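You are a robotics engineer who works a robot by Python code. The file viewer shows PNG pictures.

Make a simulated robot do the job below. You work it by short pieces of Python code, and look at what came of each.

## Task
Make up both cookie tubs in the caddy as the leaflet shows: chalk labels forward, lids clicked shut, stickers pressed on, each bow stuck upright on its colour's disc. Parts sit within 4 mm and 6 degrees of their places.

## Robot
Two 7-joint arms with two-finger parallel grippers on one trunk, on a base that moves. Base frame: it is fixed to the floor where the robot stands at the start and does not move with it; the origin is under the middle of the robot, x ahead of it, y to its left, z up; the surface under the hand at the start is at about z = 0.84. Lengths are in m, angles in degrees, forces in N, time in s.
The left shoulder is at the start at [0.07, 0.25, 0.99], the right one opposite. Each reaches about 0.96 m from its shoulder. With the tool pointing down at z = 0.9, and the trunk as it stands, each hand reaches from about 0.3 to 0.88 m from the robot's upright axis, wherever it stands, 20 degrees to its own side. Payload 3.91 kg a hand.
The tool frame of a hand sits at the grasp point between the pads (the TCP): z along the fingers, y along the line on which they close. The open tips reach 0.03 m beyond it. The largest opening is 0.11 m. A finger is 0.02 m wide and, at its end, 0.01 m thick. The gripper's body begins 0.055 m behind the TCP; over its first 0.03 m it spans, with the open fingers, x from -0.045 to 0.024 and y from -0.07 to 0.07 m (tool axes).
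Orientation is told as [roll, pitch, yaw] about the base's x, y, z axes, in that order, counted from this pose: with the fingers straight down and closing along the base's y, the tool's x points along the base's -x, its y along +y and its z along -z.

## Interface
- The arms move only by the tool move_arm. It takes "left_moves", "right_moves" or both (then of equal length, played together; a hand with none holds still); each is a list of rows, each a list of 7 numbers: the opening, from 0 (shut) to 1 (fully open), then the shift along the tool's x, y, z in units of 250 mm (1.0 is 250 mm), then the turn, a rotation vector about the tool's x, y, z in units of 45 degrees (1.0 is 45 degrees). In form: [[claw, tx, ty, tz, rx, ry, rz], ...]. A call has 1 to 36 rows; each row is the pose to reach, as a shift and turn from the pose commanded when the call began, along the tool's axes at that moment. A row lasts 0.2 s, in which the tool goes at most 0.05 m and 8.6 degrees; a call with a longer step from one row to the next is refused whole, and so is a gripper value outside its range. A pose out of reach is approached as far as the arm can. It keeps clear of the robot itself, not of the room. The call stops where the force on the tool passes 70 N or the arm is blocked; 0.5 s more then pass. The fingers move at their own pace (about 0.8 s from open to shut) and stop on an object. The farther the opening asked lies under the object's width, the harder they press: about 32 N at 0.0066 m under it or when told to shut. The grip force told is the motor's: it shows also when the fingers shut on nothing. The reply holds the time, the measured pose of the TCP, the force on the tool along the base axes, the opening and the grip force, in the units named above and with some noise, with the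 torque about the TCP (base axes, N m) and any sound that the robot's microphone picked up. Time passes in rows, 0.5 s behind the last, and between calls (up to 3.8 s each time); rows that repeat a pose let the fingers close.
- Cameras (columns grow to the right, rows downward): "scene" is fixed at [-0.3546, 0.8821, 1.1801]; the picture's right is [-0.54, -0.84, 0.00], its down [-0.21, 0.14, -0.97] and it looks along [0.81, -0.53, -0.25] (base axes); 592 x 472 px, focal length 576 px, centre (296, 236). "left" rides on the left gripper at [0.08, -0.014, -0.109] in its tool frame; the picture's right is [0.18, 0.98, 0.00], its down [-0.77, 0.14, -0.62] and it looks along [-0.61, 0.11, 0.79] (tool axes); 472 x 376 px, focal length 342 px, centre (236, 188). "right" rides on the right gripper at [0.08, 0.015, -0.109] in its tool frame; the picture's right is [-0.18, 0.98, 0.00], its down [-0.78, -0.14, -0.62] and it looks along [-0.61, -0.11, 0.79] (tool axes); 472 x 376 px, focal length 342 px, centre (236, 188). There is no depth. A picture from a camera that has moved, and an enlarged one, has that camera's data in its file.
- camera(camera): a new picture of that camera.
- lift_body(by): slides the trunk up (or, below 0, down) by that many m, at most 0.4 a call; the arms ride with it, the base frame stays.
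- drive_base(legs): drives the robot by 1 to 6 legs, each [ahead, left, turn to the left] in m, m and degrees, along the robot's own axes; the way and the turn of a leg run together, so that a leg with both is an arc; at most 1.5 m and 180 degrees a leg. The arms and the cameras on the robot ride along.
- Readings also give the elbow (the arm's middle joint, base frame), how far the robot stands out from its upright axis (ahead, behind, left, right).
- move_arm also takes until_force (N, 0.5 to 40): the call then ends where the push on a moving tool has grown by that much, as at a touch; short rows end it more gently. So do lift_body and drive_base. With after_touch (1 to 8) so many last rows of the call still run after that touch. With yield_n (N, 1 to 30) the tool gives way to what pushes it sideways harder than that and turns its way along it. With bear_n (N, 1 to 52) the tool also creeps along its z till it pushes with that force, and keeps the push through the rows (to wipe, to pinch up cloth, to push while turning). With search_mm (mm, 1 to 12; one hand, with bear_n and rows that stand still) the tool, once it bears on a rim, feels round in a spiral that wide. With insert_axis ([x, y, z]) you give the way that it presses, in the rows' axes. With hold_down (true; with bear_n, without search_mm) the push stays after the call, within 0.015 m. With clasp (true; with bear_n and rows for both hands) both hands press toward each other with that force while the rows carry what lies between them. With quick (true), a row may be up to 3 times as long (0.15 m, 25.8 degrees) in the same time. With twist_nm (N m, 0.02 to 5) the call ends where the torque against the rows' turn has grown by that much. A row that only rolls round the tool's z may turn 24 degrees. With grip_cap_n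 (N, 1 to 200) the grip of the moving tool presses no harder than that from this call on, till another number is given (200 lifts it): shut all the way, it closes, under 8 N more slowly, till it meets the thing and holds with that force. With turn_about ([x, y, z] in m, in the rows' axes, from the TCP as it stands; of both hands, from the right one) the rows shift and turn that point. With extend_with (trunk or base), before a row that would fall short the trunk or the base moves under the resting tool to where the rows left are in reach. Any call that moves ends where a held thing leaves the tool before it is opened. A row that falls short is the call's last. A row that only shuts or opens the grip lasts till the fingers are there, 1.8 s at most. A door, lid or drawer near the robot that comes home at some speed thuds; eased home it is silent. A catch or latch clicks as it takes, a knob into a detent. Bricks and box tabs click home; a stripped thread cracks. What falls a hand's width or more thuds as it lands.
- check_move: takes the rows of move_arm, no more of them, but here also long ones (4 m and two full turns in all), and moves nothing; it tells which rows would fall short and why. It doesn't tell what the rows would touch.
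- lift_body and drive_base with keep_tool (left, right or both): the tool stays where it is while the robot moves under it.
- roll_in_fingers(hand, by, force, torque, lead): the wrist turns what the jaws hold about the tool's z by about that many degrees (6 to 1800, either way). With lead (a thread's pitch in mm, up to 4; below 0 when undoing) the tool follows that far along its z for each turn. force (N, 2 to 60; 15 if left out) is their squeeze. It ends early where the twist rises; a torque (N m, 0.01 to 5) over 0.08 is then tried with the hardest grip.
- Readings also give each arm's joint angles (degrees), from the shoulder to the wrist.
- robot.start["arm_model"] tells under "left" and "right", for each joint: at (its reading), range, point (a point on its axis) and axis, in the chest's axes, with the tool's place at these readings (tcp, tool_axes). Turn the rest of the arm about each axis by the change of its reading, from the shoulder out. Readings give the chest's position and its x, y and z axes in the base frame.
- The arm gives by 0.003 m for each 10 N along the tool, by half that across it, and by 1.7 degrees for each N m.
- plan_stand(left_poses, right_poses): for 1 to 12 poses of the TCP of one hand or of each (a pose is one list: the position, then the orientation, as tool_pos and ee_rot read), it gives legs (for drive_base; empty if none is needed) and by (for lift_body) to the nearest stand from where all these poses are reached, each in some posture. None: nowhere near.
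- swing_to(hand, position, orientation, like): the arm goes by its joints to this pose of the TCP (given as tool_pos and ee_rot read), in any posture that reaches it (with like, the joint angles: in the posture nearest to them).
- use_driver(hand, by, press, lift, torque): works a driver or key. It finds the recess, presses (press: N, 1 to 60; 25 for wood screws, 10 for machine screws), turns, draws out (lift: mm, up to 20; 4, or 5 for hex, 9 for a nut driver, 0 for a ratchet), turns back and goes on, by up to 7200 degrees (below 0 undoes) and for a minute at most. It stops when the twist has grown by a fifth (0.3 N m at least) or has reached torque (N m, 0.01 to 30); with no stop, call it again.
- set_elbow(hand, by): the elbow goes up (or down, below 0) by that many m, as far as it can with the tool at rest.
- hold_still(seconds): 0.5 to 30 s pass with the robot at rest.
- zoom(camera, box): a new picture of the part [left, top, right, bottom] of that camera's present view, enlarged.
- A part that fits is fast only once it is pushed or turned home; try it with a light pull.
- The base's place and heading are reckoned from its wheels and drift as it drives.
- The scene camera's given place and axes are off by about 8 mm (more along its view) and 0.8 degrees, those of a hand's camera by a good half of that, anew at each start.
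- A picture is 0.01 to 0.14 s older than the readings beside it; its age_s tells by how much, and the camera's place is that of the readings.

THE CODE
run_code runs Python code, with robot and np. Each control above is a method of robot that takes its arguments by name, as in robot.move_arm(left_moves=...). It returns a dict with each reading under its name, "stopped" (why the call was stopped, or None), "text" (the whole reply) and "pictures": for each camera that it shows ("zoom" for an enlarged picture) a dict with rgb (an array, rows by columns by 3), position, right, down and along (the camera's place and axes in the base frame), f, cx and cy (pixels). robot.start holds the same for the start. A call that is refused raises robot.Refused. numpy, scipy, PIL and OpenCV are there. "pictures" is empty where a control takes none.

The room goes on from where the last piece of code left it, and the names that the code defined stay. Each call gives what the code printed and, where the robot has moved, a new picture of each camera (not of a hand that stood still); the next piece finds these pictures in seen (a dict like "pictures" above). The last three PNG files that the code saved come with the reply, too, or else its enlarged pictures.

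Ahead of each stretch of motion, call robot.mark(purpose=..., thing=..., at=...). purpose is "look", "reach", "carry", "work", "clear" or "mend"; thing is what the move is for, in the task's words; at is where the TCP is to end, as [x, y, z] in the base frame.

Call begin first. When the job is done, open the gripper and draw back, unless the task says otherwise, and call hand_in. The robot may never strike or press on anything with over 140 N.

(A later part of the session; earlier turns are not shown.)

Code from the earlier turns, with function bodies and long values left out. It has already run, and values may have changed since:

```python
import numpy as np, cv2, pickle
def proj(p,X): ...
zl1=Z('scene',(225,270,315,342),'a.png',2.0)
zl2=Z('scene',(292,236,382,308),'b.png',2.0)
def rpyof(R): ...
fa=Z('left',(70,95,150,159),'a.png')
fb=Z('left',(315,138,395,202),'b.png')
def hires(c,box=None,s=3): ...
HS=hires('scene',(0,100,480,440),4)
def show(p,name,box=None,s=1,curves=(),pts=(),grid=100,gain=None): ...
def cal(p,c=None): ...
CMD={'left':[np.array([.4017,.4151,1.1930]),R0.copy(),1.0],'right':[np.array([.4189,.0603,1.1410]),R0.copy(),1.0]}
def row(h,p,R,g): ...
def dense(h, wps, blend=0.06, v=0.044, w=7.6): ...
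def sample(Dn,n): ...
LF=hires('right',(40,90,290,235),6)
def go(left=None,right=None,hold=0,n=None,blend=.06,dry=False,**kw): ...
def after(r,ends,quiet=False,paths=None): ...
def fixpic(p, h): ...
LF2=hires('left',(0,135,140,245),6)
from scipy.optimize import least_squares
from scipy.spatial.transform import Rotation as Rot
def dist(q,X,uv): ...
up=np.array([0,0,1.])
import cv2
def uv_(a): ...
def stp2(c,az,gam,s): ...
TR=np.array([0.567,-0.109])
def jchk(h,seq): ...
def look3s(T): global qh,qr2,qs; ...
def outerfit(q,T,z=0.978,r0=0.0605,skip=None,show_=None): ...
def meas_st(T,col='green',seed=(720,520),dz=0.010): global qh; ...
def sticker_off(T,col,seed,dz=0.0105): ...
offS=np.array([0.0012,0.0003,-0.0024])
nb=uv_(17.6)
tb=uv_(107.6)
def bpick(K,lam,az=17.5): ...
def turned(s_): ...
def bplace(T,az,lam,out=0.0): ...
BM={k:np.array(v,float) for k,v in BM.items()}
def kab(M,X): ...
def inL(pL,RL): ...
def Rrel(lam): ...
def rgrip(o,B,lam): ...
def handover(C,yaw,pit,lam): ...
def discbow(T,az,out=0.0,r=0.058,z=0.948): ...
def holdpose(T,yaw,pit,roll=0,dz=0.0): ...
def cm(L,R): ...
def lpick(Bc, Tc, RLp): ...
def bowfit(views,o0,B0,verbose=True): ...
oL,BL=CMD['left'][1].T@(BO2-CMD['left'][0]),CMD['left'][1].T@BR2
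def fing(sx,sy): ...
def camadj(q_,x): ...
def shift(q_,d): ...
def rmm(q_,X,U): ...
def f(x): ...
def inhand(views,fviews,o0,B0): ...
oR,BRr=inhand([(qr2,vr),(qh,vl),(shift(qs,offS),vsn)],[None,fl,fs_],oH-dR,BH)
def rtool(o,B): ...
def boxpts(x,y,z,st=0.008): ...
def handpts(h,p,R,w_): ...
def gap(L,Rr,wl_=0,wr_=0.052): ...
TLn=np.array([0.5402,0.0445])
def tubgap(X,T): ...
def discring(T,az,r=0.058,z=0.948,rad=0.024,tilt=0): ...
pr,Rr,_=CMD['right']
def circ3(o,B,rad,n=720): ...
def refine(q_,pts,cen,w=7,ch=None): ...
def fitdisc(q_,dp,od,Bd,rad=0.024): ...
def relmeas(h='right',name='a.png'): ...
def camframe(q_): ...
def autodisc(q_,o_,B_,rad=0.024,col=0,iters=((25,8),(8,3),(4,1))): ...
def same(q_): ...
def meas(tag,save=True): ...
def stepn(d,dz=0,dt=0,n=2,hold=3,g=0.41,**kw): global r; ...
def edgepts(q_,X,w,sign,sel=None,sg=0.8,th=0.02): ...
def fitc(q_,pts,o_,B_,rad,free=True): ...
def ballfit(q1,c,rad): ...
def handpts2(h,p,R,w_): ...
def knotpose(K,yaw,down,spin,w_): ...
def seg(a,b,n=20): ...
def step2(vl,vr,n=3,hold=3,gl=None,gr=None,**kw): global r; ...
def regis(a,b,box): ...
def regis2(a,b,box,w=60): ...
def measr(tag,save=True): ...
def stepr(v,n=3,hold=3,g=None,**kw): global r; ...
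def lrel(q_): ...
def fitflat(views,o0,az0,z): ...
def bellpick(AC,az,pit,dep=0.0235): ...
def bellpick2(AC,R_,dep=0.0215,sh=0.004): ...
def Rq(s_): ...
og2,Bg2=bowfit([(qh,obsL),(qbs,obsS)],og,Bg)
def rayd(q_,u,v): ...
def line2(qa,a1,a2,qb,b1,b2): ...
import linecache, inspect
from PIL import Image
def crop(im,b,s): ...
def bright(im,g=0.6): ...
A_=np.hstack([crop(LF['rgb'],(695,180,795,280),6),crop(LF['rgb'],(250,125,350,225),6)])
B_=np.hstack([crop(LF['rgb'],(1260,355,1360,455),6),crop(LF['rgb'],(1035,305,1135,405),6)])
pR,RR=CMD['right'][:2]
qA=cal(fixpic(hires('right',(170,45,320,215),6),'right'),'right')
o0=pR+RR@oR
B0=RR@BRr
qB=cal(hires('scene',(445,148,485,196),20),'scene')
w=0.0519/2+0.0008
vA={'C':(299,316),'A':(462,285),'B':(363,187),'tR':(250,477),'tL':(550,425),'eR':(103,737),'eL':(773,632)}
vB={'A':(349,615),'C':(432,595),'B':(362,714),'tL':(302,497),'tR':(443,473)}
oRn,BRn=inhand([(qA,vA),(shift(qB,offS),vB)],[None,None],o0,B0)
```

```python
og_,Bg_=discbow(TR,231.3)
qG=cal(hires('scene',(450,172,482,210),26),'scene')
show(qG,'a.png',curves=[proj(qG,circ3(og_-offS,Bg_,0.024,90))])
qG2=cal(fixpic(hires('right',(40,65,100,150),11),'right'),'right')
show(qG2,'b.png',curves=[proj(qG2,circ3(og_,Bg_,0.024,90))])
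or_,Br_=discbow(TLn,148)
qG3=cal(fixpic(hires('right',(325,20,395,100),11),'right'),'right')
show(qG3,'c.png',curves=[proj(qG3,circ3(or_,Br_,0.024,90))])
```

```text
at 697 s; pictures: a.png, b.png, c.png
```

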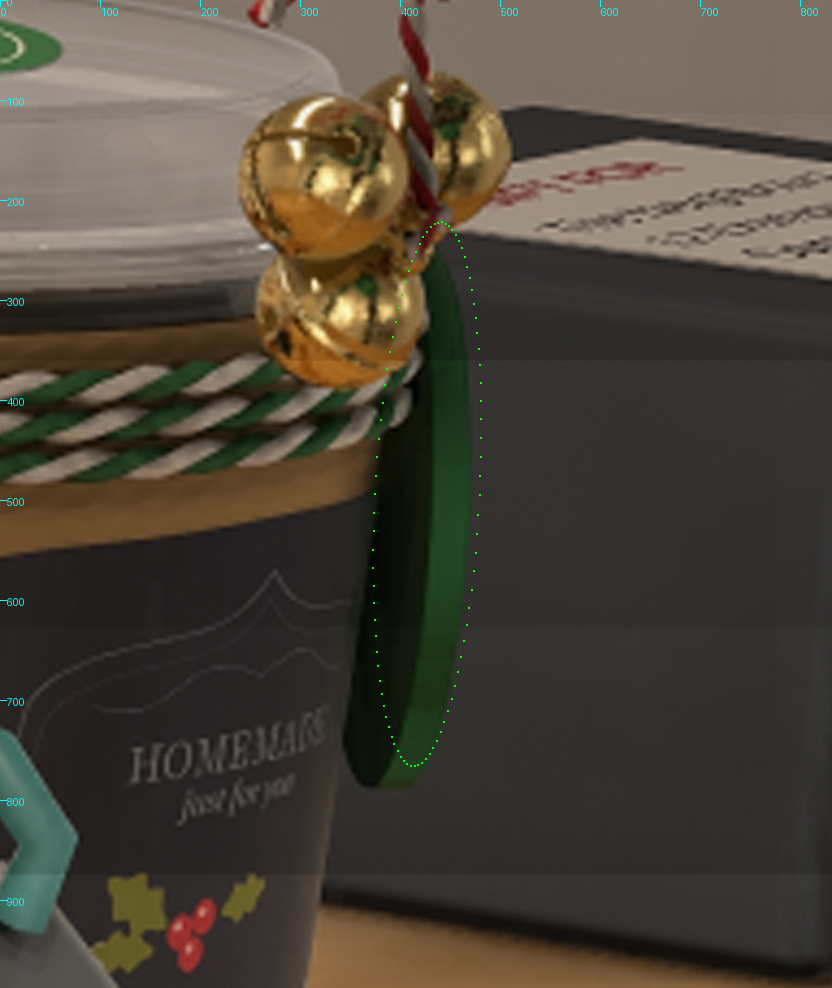

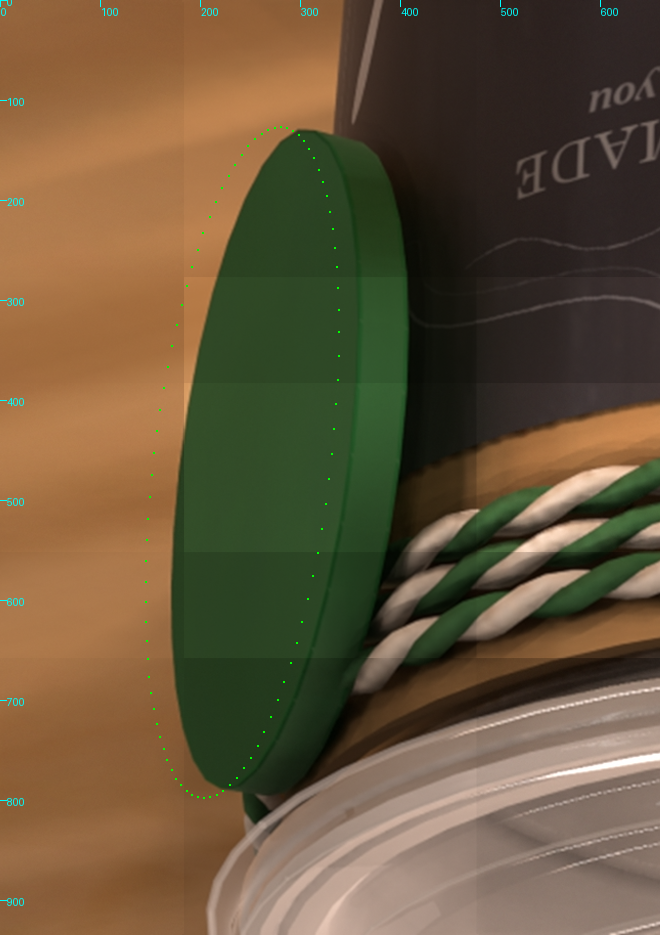

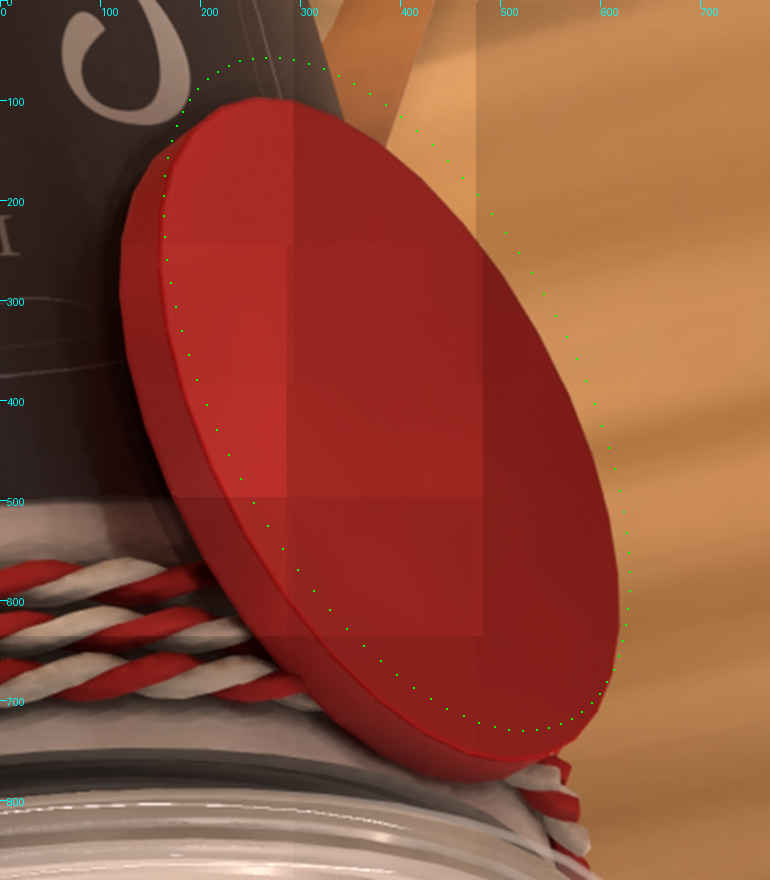

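```python
TILT=Rot.from_rotvec([0,np.radians(4.8),0]).as_matrix()   # BM frame in the disc's frame when the pad lies flat
oD,ptsD,md=autodisc(qG3,or_+np.array([0.002,0,0.002]),Br_,iters=((45,10),(10,3),(4,1)))
print('red disc',oD,md,Br_.T@(oD-or_))
def rtool2(o,B,oI,BI):
    R_=B@TILT@BI.T;return o-R_@oI,R_
pc,Rc=rtool2(or_+np.array([0.002,0,0]),Br_,oRn,BRn);print(pc,rpyof(Rc))
n148=uv_(148)
wr=[(np.array([0.425,0.085,1.01]),Rot.from_matrix([CMD['right'][1],Rc,Rc,Rc]).mean().as_matrix(),0.41,0.9),(pc+n148*0.035+up*0.004,Rc,0.41,0.7),(pc+n148*0.009,Rc,0.41,0.3)]
Dr=dense('right',wr,0.02);sr=sample(Dr,int(np.ceil(Dr[0][-1]+1.7)));jchk('right',sr[::2]);print(len(sr))
```

```text
red disc [0.4949 0.0762 0.9481] 0.5988162625816396 [ 0.0001  0.0028 -0.0027]
[0.4783 0.0834 0.9688] [  1.7771 -25.8438 -31.7449]
right [(127, np.float64(0.0), 17), (119, np.float64(0.0), 14), (109, np.float64(0.0), 15), (98, np.float64(0.0), 15), (91, np.float64(0.0), 17), (90, np.float64(0.0), 18)]
11
at 697 s; pictures: none, as the robot has not moved
```

```python
pc,Rc=rtool2((or_+np.array([0.002,0,0])+oD)/2,Br_,oRn,BRn)
wr=[(np.array([0.425,0.085,1.01]),Rot.from_matrix([CMD['right'][1],Rc,Rc,Rc]).mean().as_matrix(),0.41,0.9),(pc+n148*0.035+up*0.004,Rc,0.41,0.7),(pc+n148*0.009,Rc,0.41,0.3)]
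robot.mark(purpose='carry',thing='red bow',at=list(map(float,pc)))
r=go(right=wr,blend=0.02,hold=2)
qP=cal(fixpic(hires('right',(170,45,320,215),6),'right'),'right')
pR,RR=CMD['right'][:2]
oD2,ptsD,md=autodisc(qP,oD,Br_);print(oD2,md,Br_.T@(oD2-oD))
show(qP,'a.png',pts=list(ptsD)+list(proj(qP,np.array([pR+RR@(oRn+BRn@BM[k]) for k in BM]))))
sP=cal(hires('scene',(385,188,425,236),20),'scene');show(sP,'b.png',curves=[proj(sP,circ3(oD2-offS,Br_,0.024,90))],pts=proj(sP,np.array([pR+RR@(oRn+BRn@BM[k])-offS for k in BM])))
```

```text
right pos [0.4719 0.088  0.9705] rot [1.3, -26.1, -31.5] err mm [ 0.3 -0.6  1.6] [-0.5  0.   0. ] F [-0.8, 0.5, -0.1] T [0.0, -0.02, 0.0] open 0.0519 grip 11.4 q [63.3, 0.3, -104.3, 91.6, 41.2, -93.7, 130.6]
clock: 699.8 | right joints allow a turn about the tool's z of: [90.0, -320.0] | stopped: None
[0.4945 0.0738 0.946 ] 0.6140894354410642 [-0.002  -0.0022 -0.001 ]
at 700 s; pictures: scene, right, a.png, b.png
```

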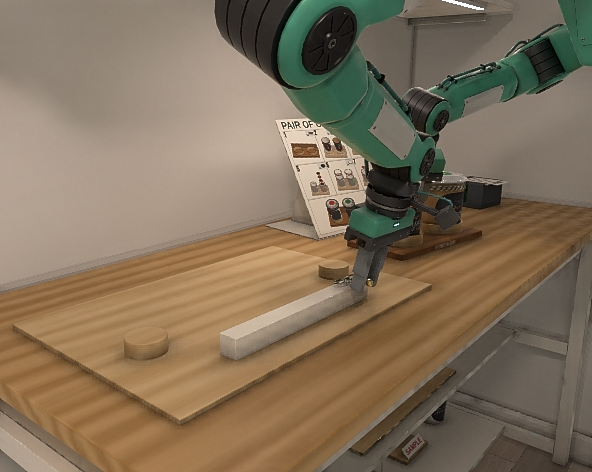

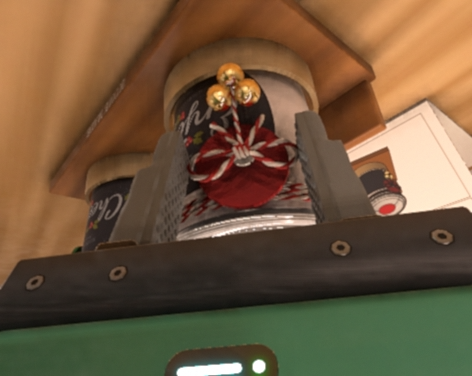

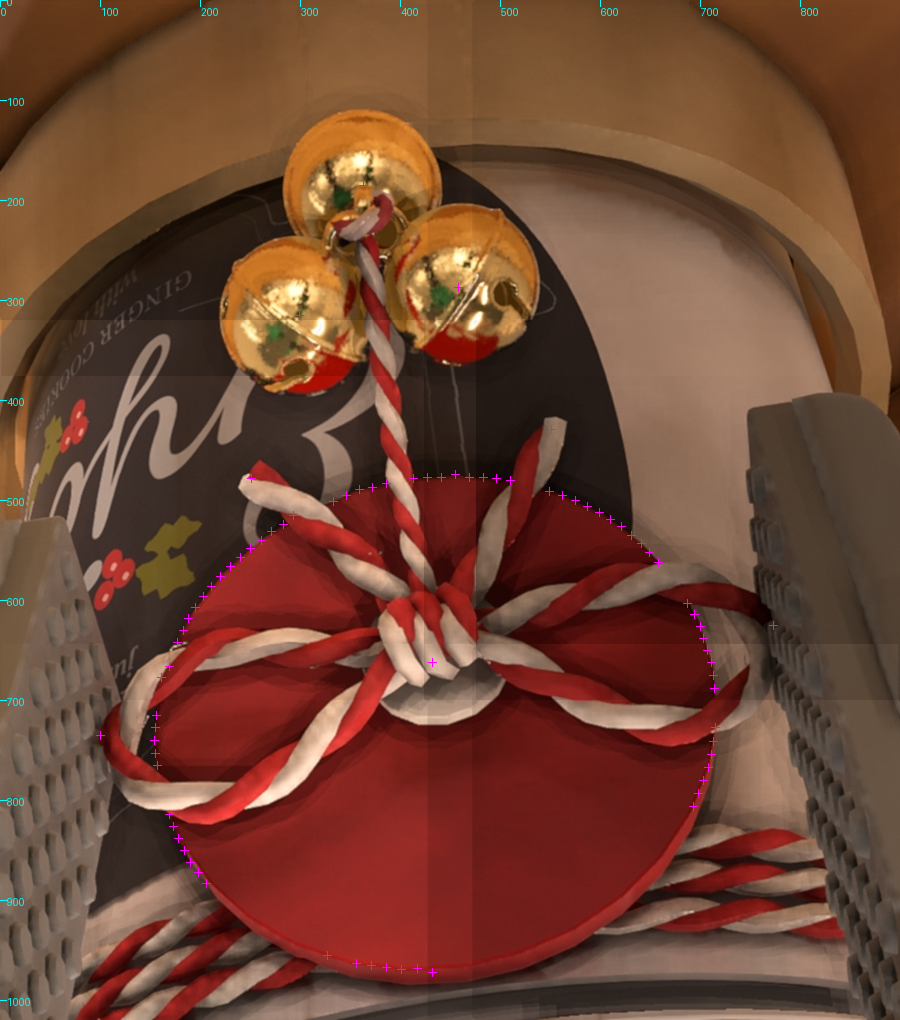

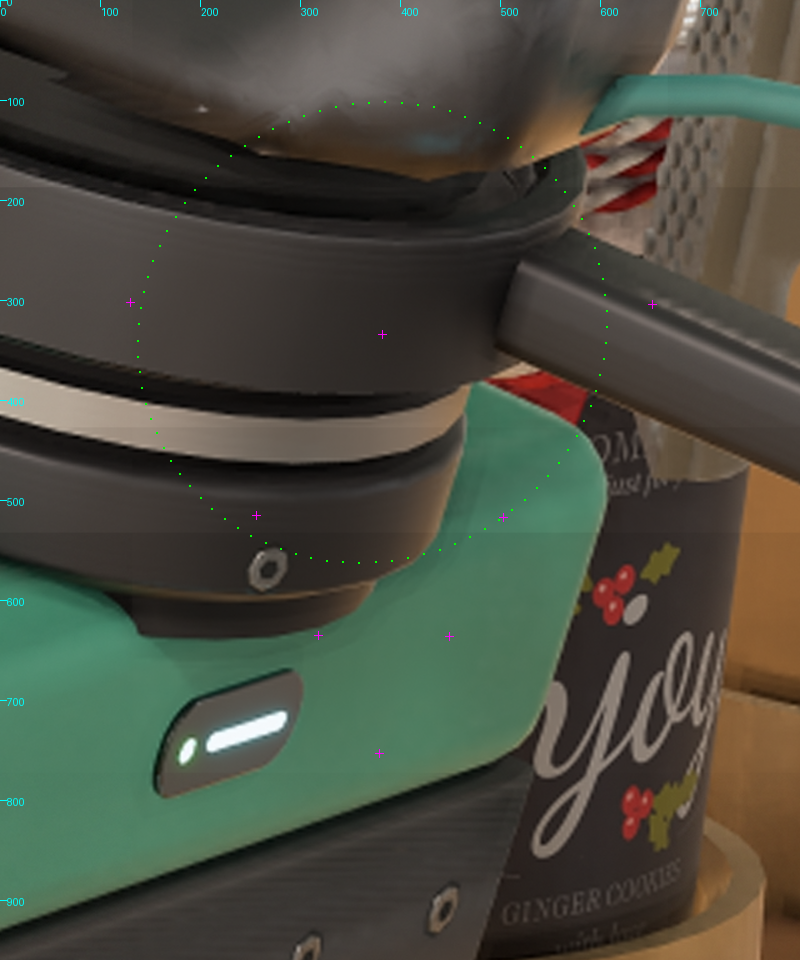

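```python
ob=pR+RR@oRn;Bb=RR@BRn@TILT.T
print('bow-disc (u,t,n) mm',Br_.T@(ob-oD2)*1e3,'rot',Rot.from_matrix(Br_.T@Bb).as_rotvec(degrees=True))
# pad outline check: circle r=6 mm at h=0 and h=1.5 mm
show(qP,'a.png',box=(330,560,540,760),s=4,curves=[proj(qP,circ3(ob,Bb,0.006,60)),proj(qP,circ3(ob+Bb[:,2]*0.0015,Bb,0.006,30))],grid=20)
# disc fit with free tilt
def ff(x):
    B=Rot.from_rotvec(Br_@np.array([x[3],x[4],0])).as_matrix()@Br_
    return dist(qP,circ3(oD2+x[:3],B,0.024),ptsD)
s_=least_squares(ff,np.zeros(5),x_scale=[1e-3]*3+[.02]*2,loss='cauchy',f_scale=.6);print(Br_.T@s_.x[:3]*1e3,np.degrees(s_.x[3:]),np.median(abs(s_.fun)))
```

```text
bow-disc (u,t,n) mm [ 2.1309  1.2208 10.4389] rot [-0. -0.  0.]
[-0.1306  0.0195 -0.2777] [-0.3606  0.3535] 0.6040661877490587
at 700 s; pictures: a.png
```

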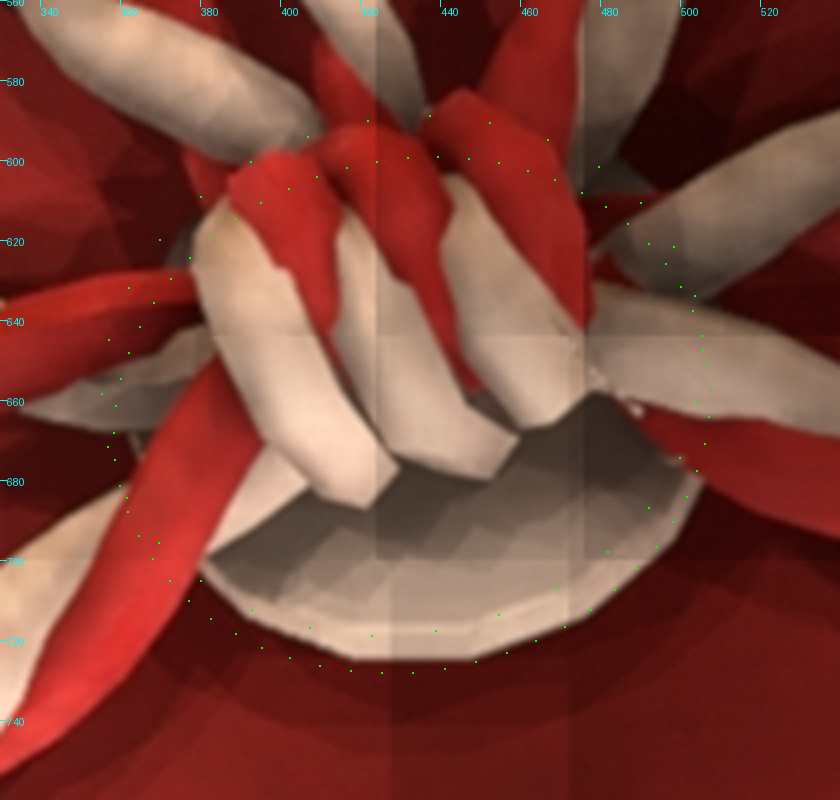

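```python
def relD(tag,o_prev,B_,oI,BI,col=0,save='a.png'):
    q_=cal(fixpic(hires('right',(170,45,320,215),6),'right'),'right')
    o_,pts,md=autodisc(q_,o_prev,B_,col=col)
    p_,R_=CMD['right'][:2];ob=p_+R_@oI
    F=np.array(r.get('right_mean force') or r['right_force']);FL=np.array(r.get('left_mean force') or r['left_force'])
    snd=[l for l in r['text'].split('\n') if not l.startswith(('left','right','chest','trunk','robot','stands','clock'))]
    print(tag,'FR',np.round(B_.T@F,2),'FL',np.round(FL,1),'bow-disc',np.round(B_.T@(ob-o_)*1e3,2),'md',round(md,2),'open',r['right_opening'],r['right_grasp_force'],snd)
    if save: show(q_,save,pts=proj(q_,np.array([o_])),curves=[proj(q_,circ3(o_,B_,0.006,40))])
    return q_,o_
robot.mark(purpose='work',thing='red bow',at=list(map(float,CMD['right'][0]+Br_@np.array([-0.0021,-0.0014,-0.0125]))))
c=CMD['right'][0].copy()
sr=[(c+Br_@np.array([-0.0021*a,-0.0014*a,-b]),Rc,0.41) for a,b in ((0.5,0.002),(0.9,0.0045),(1,0.007),(1,0.0084),(1,0.0084),(1,0.0084),(1,0.0084))]
r=after(robot.move_arm(right_moves=[row('right',*x) for x in sr]),{'right':sr[-1]},quiet=True);CMD['right'][0]=sr[-1][0].copy()
qP2,oD3=relD('gap',oD2,Br_,oRn,BRn)
```

```text
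clock: 701.3 | right joints allow a turn about the tool's z of: [90.0, -320.0] | stopped: None
gap FR [-0.02  0.19  0.08] FL [ 0.  -0.1 -0.2] bow-disc [-0.54 -0.52  2.47] md 0.61 open 0.0519 11.0 []
at 701 s; pictures: scene, right, a.png
```

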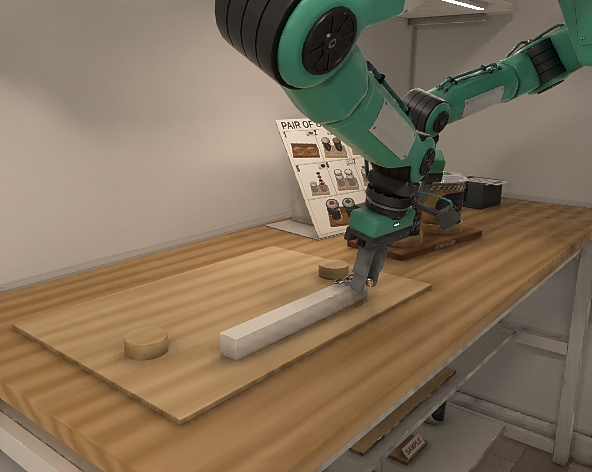

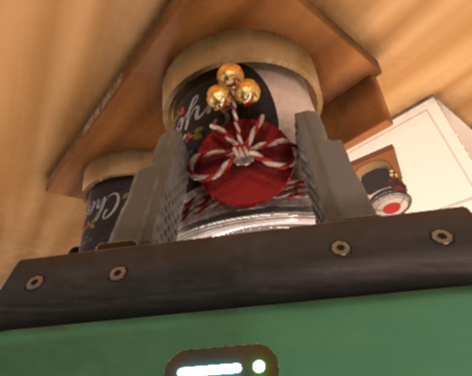

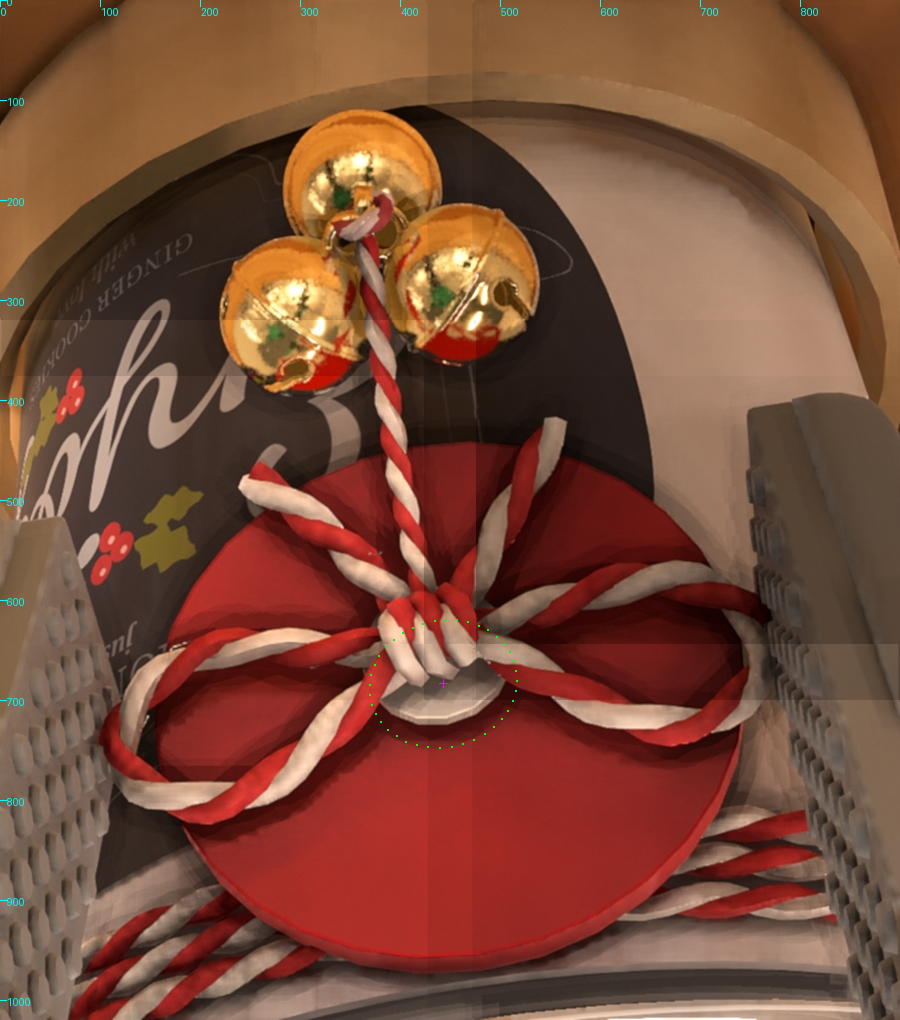

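```python
c=CMD['right'][0].copy();cgap=c.copy()
sr=[(c+Br_@np.array([0.0005*a,0.0003*a,-b]),Rc,0.41) for a,b in ((1,0.001),(1,0.002),(1,0.003),(1.3,0.004),(1.6,0.005),(1.8,0.0057))];sr+=[sr[-1]]*6
r=after(robot.move_arm(right_moves=[row('right',*x) for x in sr]),{'right':sr[-1]},quiet=True);CMD['right'][0]=sr[-1][0].copy()
qP3,oD4=relD('press',oD3,Br_,oRn,BRn)
```

```text
clock: 703.8 | right joints allow a turn about the tool's z of: [90.0, -320.0] | stopped: None
press FR [ 1.89 -0.99  3.6 ] FL [-0.1 -0.1  0. ] bow-disc [-1.16  0.29 -1.38] md 0.72 open 0.0519 11.0 []
at 704 s; pictures: scene, right, a.png
```

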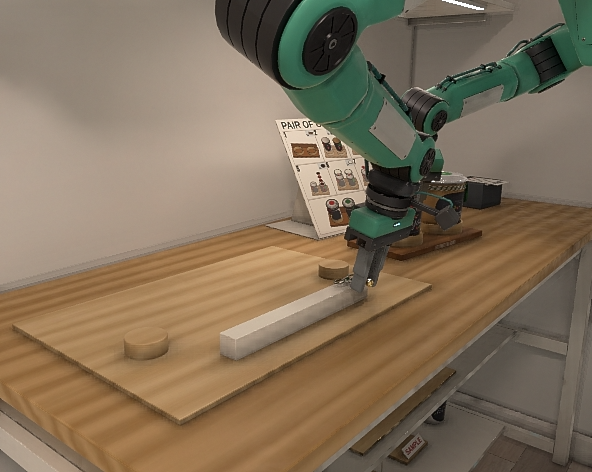

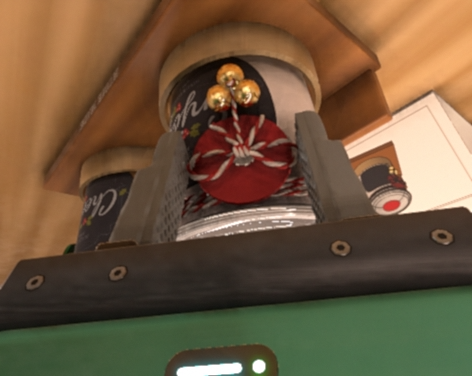

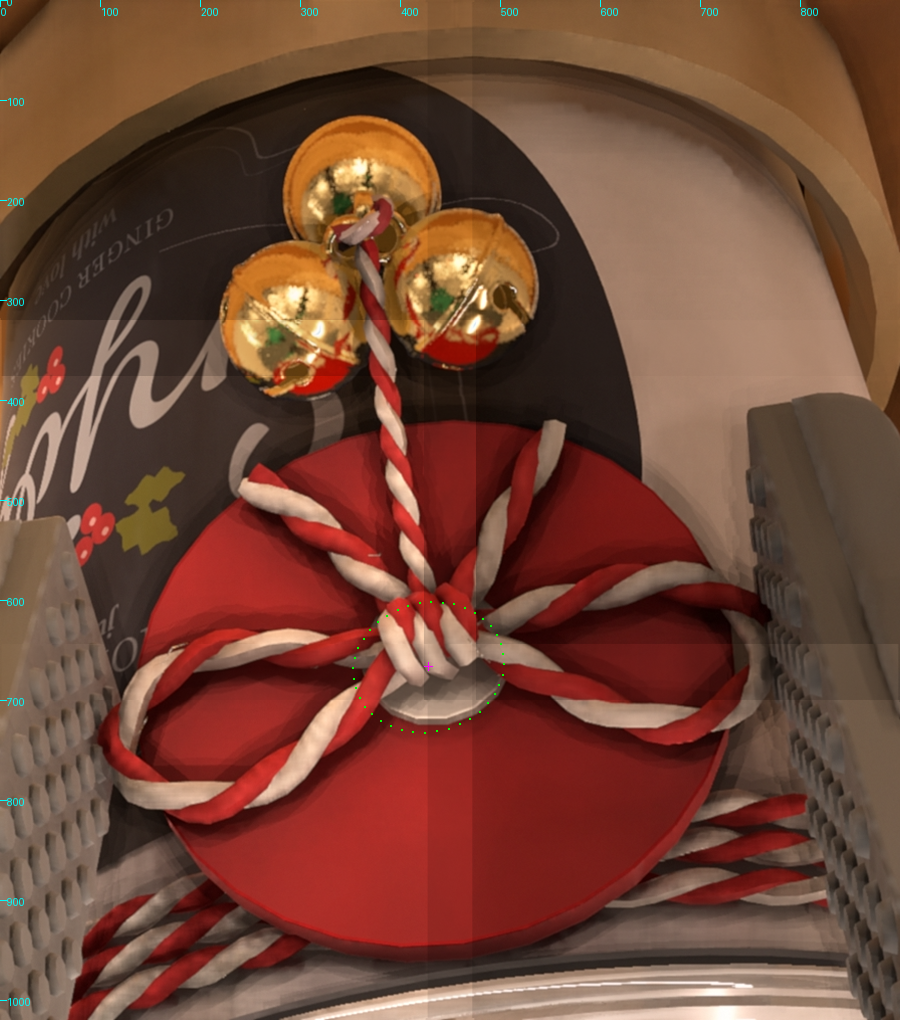

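```python
stepr(Br_@np.array([0.0007,-0.0003,-0.0009]),n=2,hold=30)
qP4,oD5=relD('dwell',oD4,Br_,oRn,BRn,save=None)
stepr(Br_@np.array([-0.0004,0,0.0012]),n=3,hold=4,grip_cap_n=1)
qP5,oD6=relD('slack',oD5,Br_,oRn,BRn)
```

```text
clock: 710.3 | right joints allow a turn about the tool's z of: [90.0, -320.0] | stopped: None
dwell FR [2.66 0.07 4.58] FL [ 0.1 -0.1 -0.1] bow-disc [-1.16  0.35 -1.61] md 1.23 open 0.0519 10.7 []
clock: 711.8 | right joints allow a turn about the tool's z of: [90.0, -320.0] | stopped: None
slack FR [ 0.75 -0.3   1.9 ] FL [-0.  -0.2 -0.2] bow-disc [-1.95  0.34 -3.09] md 0.79 open 0.0525 3.1 []
at 712 s; pictures: scene, a.png
```

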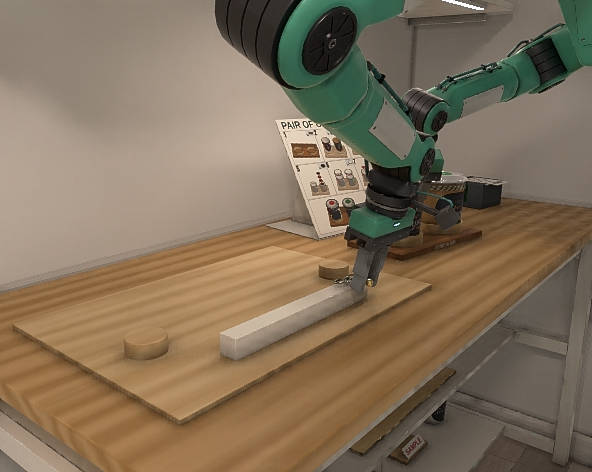

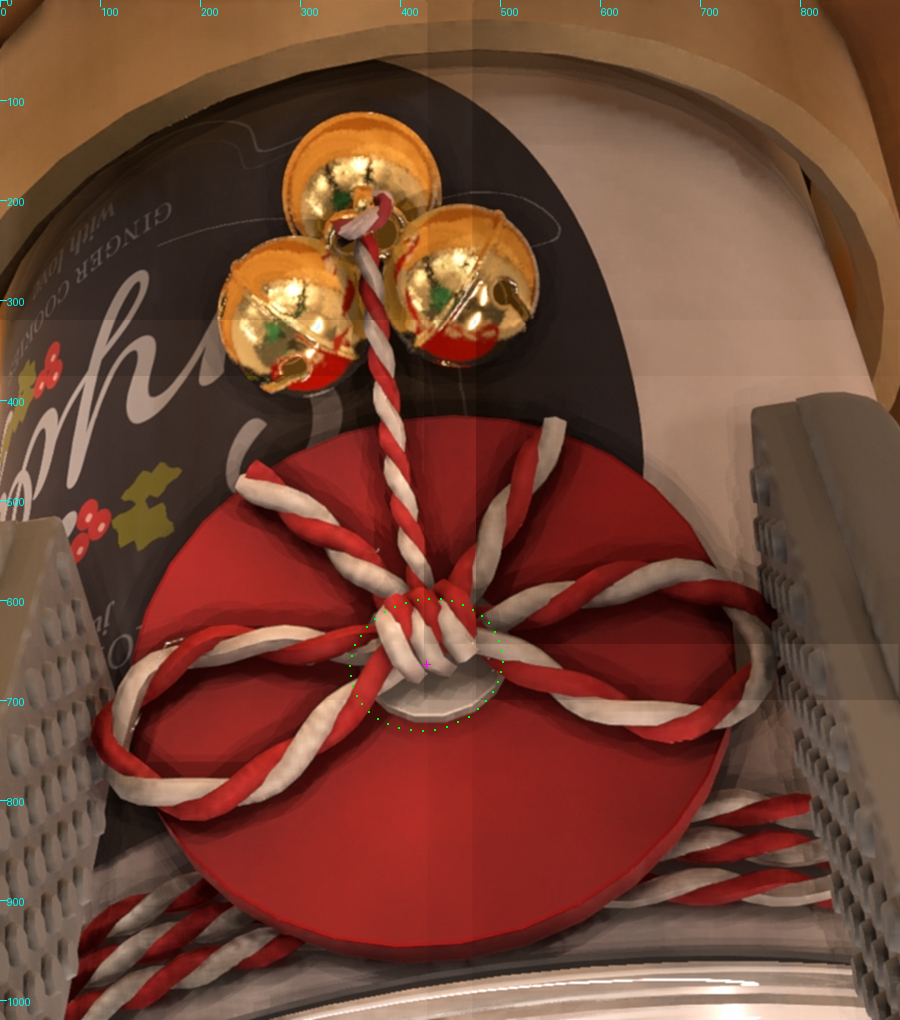

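```python
def bowpx(qa,qb):
    b=(regis2(qa['rgb'],qb['rgb'],(190,720,330,810),30)+regis2(qa['rgb'],qb['rgb'],(560,660,700,740),30))/2
    k=regis2(qa['rgb'],qb['rgb'],(375,590,490,720),30);be=regis2(qa['rgb'],qb['rgb'],(240,130,520,380),30)
    return np.round(b,1),np.round(k,1),np.round(be,1)
stepr(Br_@np.array([-0.0008,0,0.002]),n=4,hold=3)
qP6,oD7=relD('back2',oD6,Br_,oRn,BRn,save=None);print(bowpx(qP5,qP6))
stepr(Br_@np.array([-0.0004,0,0.002]),n=4,hold=3)
qP7,oD8=relD('back4',oD7,Br_,oRn,BRn);print(bowpx(qP5,qP7))
```

```text
clock: 713.3 | right joints allow a turn about the tool's z of: [90.0, -320.0] | stopped: None
back2 FR [-0.27  0.04  0.37] FL [ 0.1  0.2 -0.4] bow-disc [-0.19  0.74 -0.6 ] md 0.53 open 0.0525 3.0 []
(array([ 0. , -0.1]), array([-0. ,  0.2]), array([0.1, 1. ]))
clock: 714.8 | right joints allow a turn about the tool's z of: [90.0, -320.0] | stopped: None
back4 FR [-0.04  0.06 -0.02] FL [-0.2 -0.1 -0.2] bow-disc [-1.05  0.69  1.23] md 0.46 open 0.0525 3.1 []
(array([0.1, 0. ]), array([-0. ,  0.3]), array([0.1, 1. ]))
at 715 s; pictures: scene, right, a.png
```

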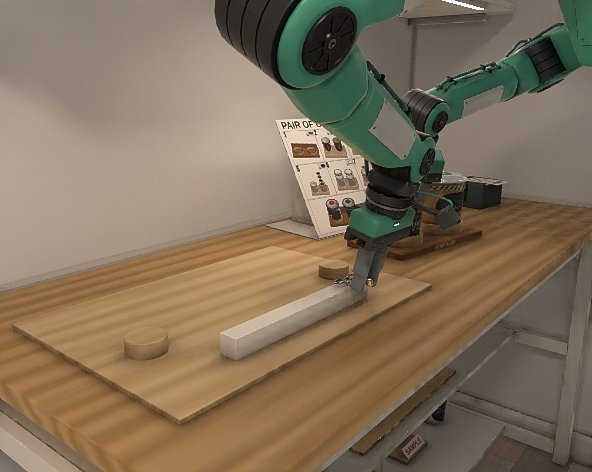

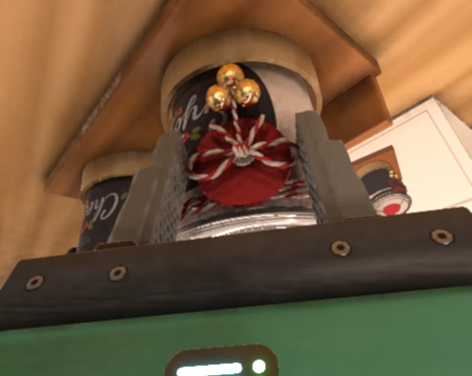

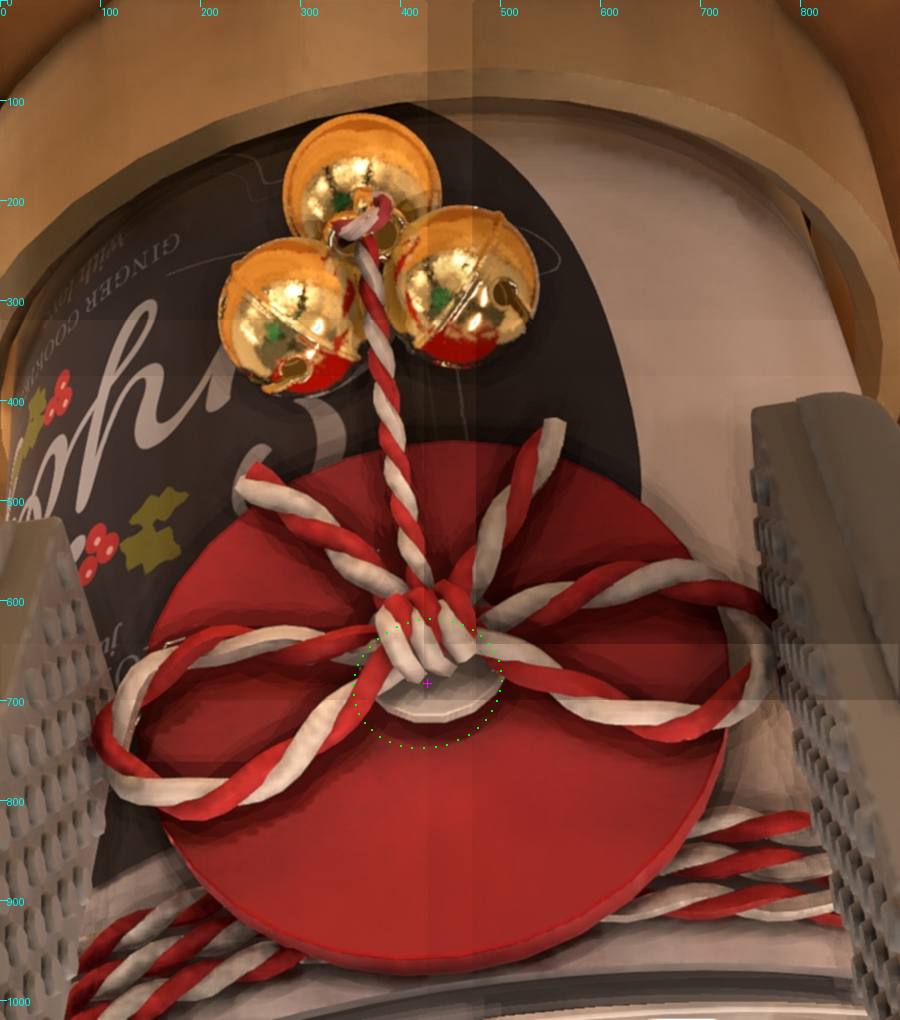

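```python
Image.fromarray(HS['rgb'][:900,700:1700]).save('/tmp/a.png')
Image.fromarray(np.hstack([zl1['rgb'],zl2['rgb']])[::1,::1]).resize((1776,708)).save('/tmp/b.png')
Image.fromarray(np.hstack([fa['rgb'],fb['rgb']])).save('/tmp/c.png')
```

```text
at 715 s; pictures: a.png, b.png, c.png
```

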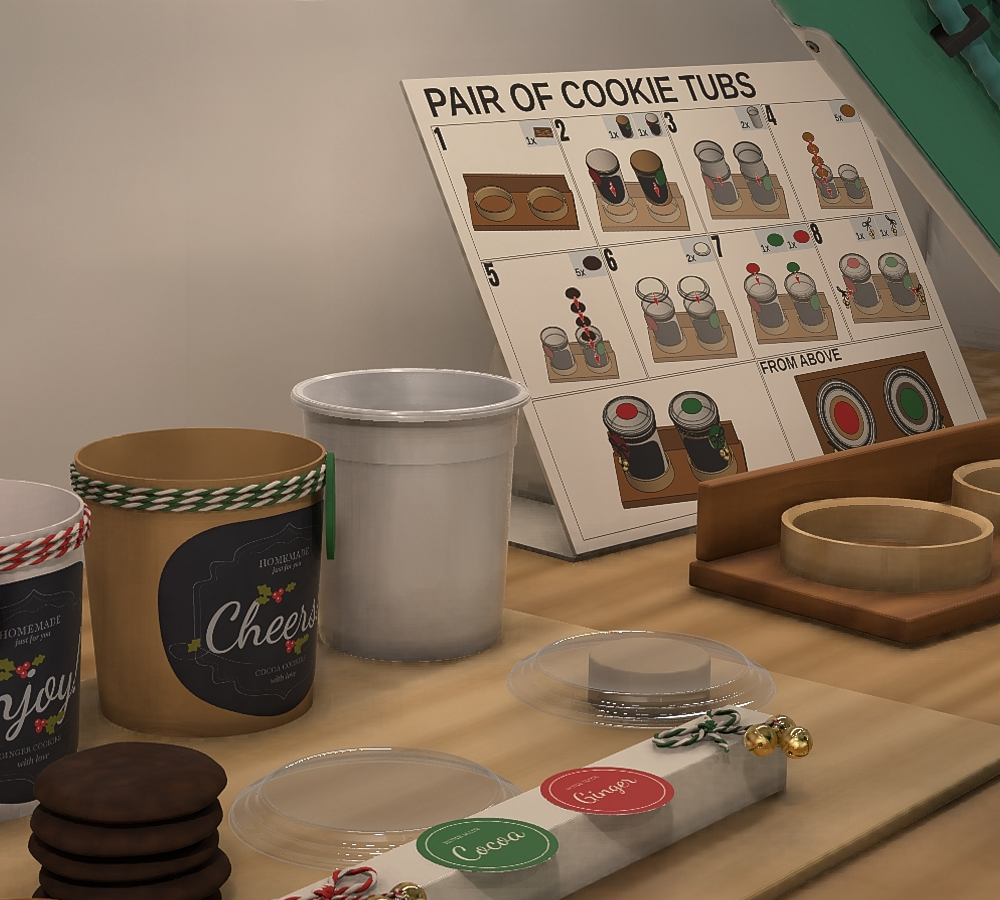

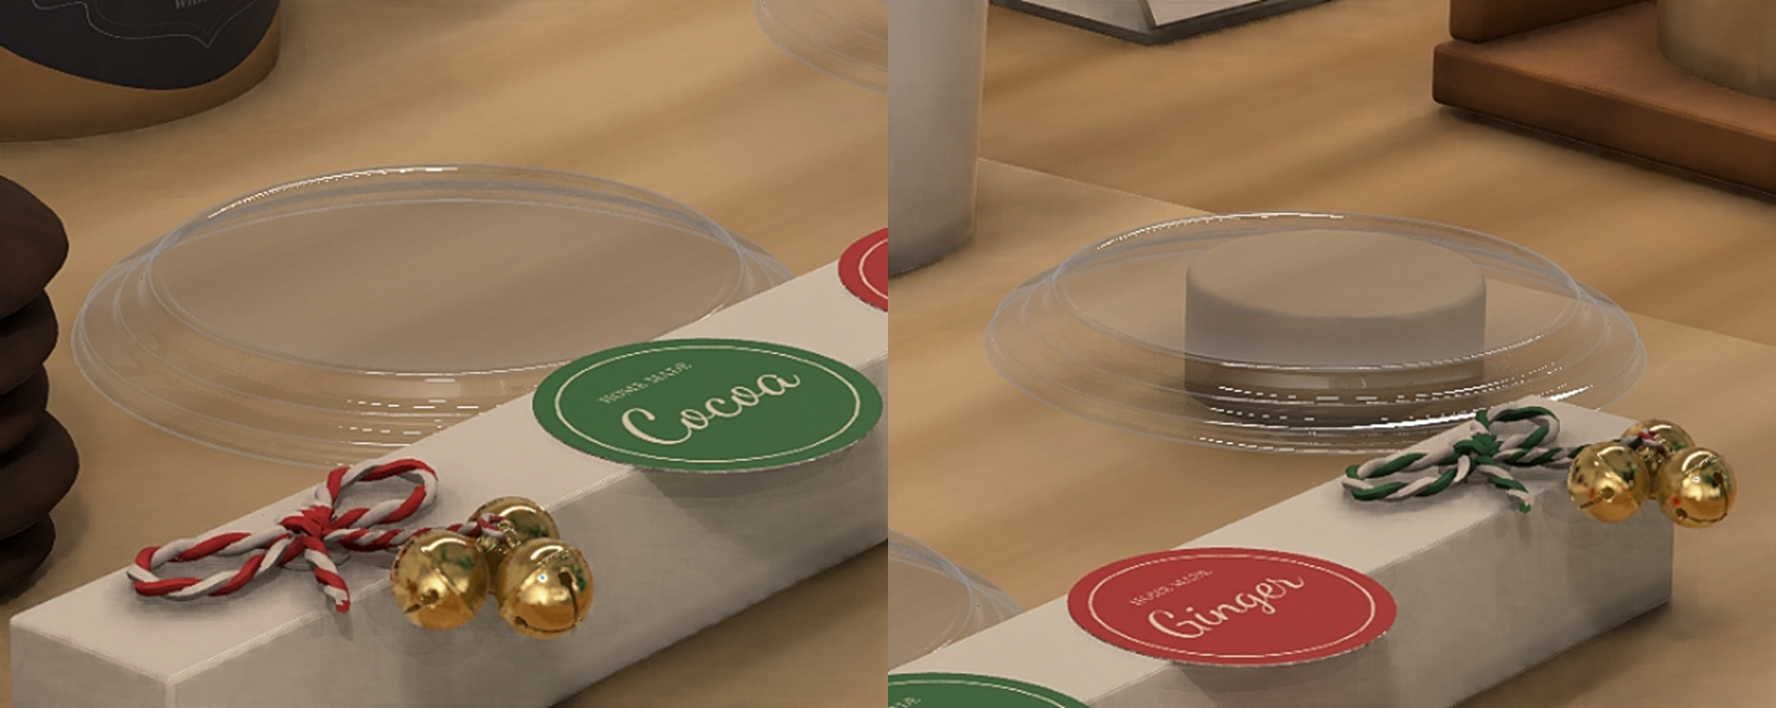

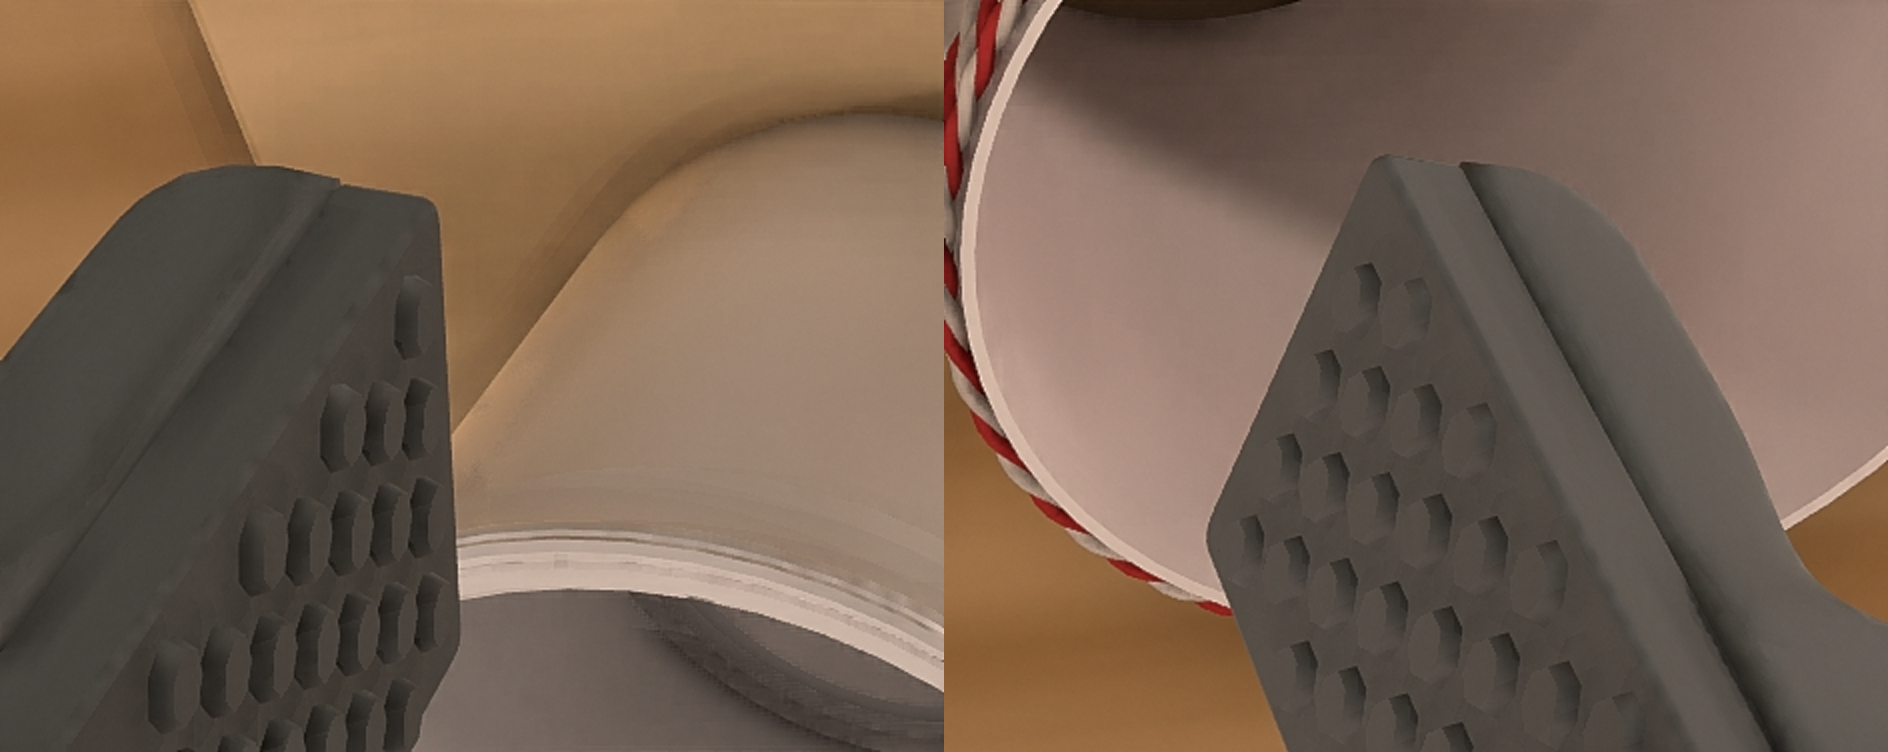

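```python
oL_old,BL_old=oL.copy(),BL.copy()
pL,RL=CMD['left'][:2]
qh=cal(fixpic(hires('left',(160,100,310,240),6),'left'),'left')
q1s=cal(hires('scene',(325,260,385,310),16),'scene')
og3=og2+up*0.005;print(og2,np.round(Bg2,3))
print({k:np.round(proj(qh,og3+Bg2@BM[k])[0]) for k in BM});print({k:np.round(proj(q1s,og3-offS+Bg2@BM[k])[0]) for k in BM})
show(qh,'a.png',pts=proj(qh,np.array([og3+Bg2@BM[k] for k in BM])))
show(q1s,'b.png',pts=proj(q1s,np.array([og3-offS+Bg2@BM[k] for k in BM])))
print(oL_old,np.round(BL_old,3));print(RL.T@(og3-pL),np.round(RL.T@Bg2,3))
print(nb,tb)
```

```text
[0.3242 0.3478 0.8767] [[ 0.956 -0.291 -0.026]
 [ 0.291  0.956  0.022]
 [ 0.018 -0.028  0.999]]
{'pad': array([356., 566.]), 'A': array([493., 417.]), 'C': array([318., 395.]), 'B': array([433., 295.]), 'eL': array([639., 659.]), 'eR': array([ 47., 592.]), 'tL': array([536., 469.]), 'tR': array([229., 436.])}
{'pad': array([357., 335.]), 'A': array([572., 356.]), 'C': array([650., 319.]), 'B': array([716., 367.]), 'eL': array([170., 362.]), 'eR': array([481., 218.]), 'tL': array([438., 395.]), 'tR': array([584., 320.])}
[ 0.0335 -0.0002  0.0187] [[ 1.     0.017 -0.007]
 [-0.017  0.998 -0.068]
 [ 0.006  0.069  0.998]]
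[-0.0313 -0.001   0.0361] [[-0.971  0.006 -0.241]
 [-0.001  1.     0.028]
 [ 0.241  0.028 -0.97 ]]
[0.9532 0.3024 0.    ] [-0.3024  0.9532  0.    ]
at 715 s; pictures: a.png, b.png
```

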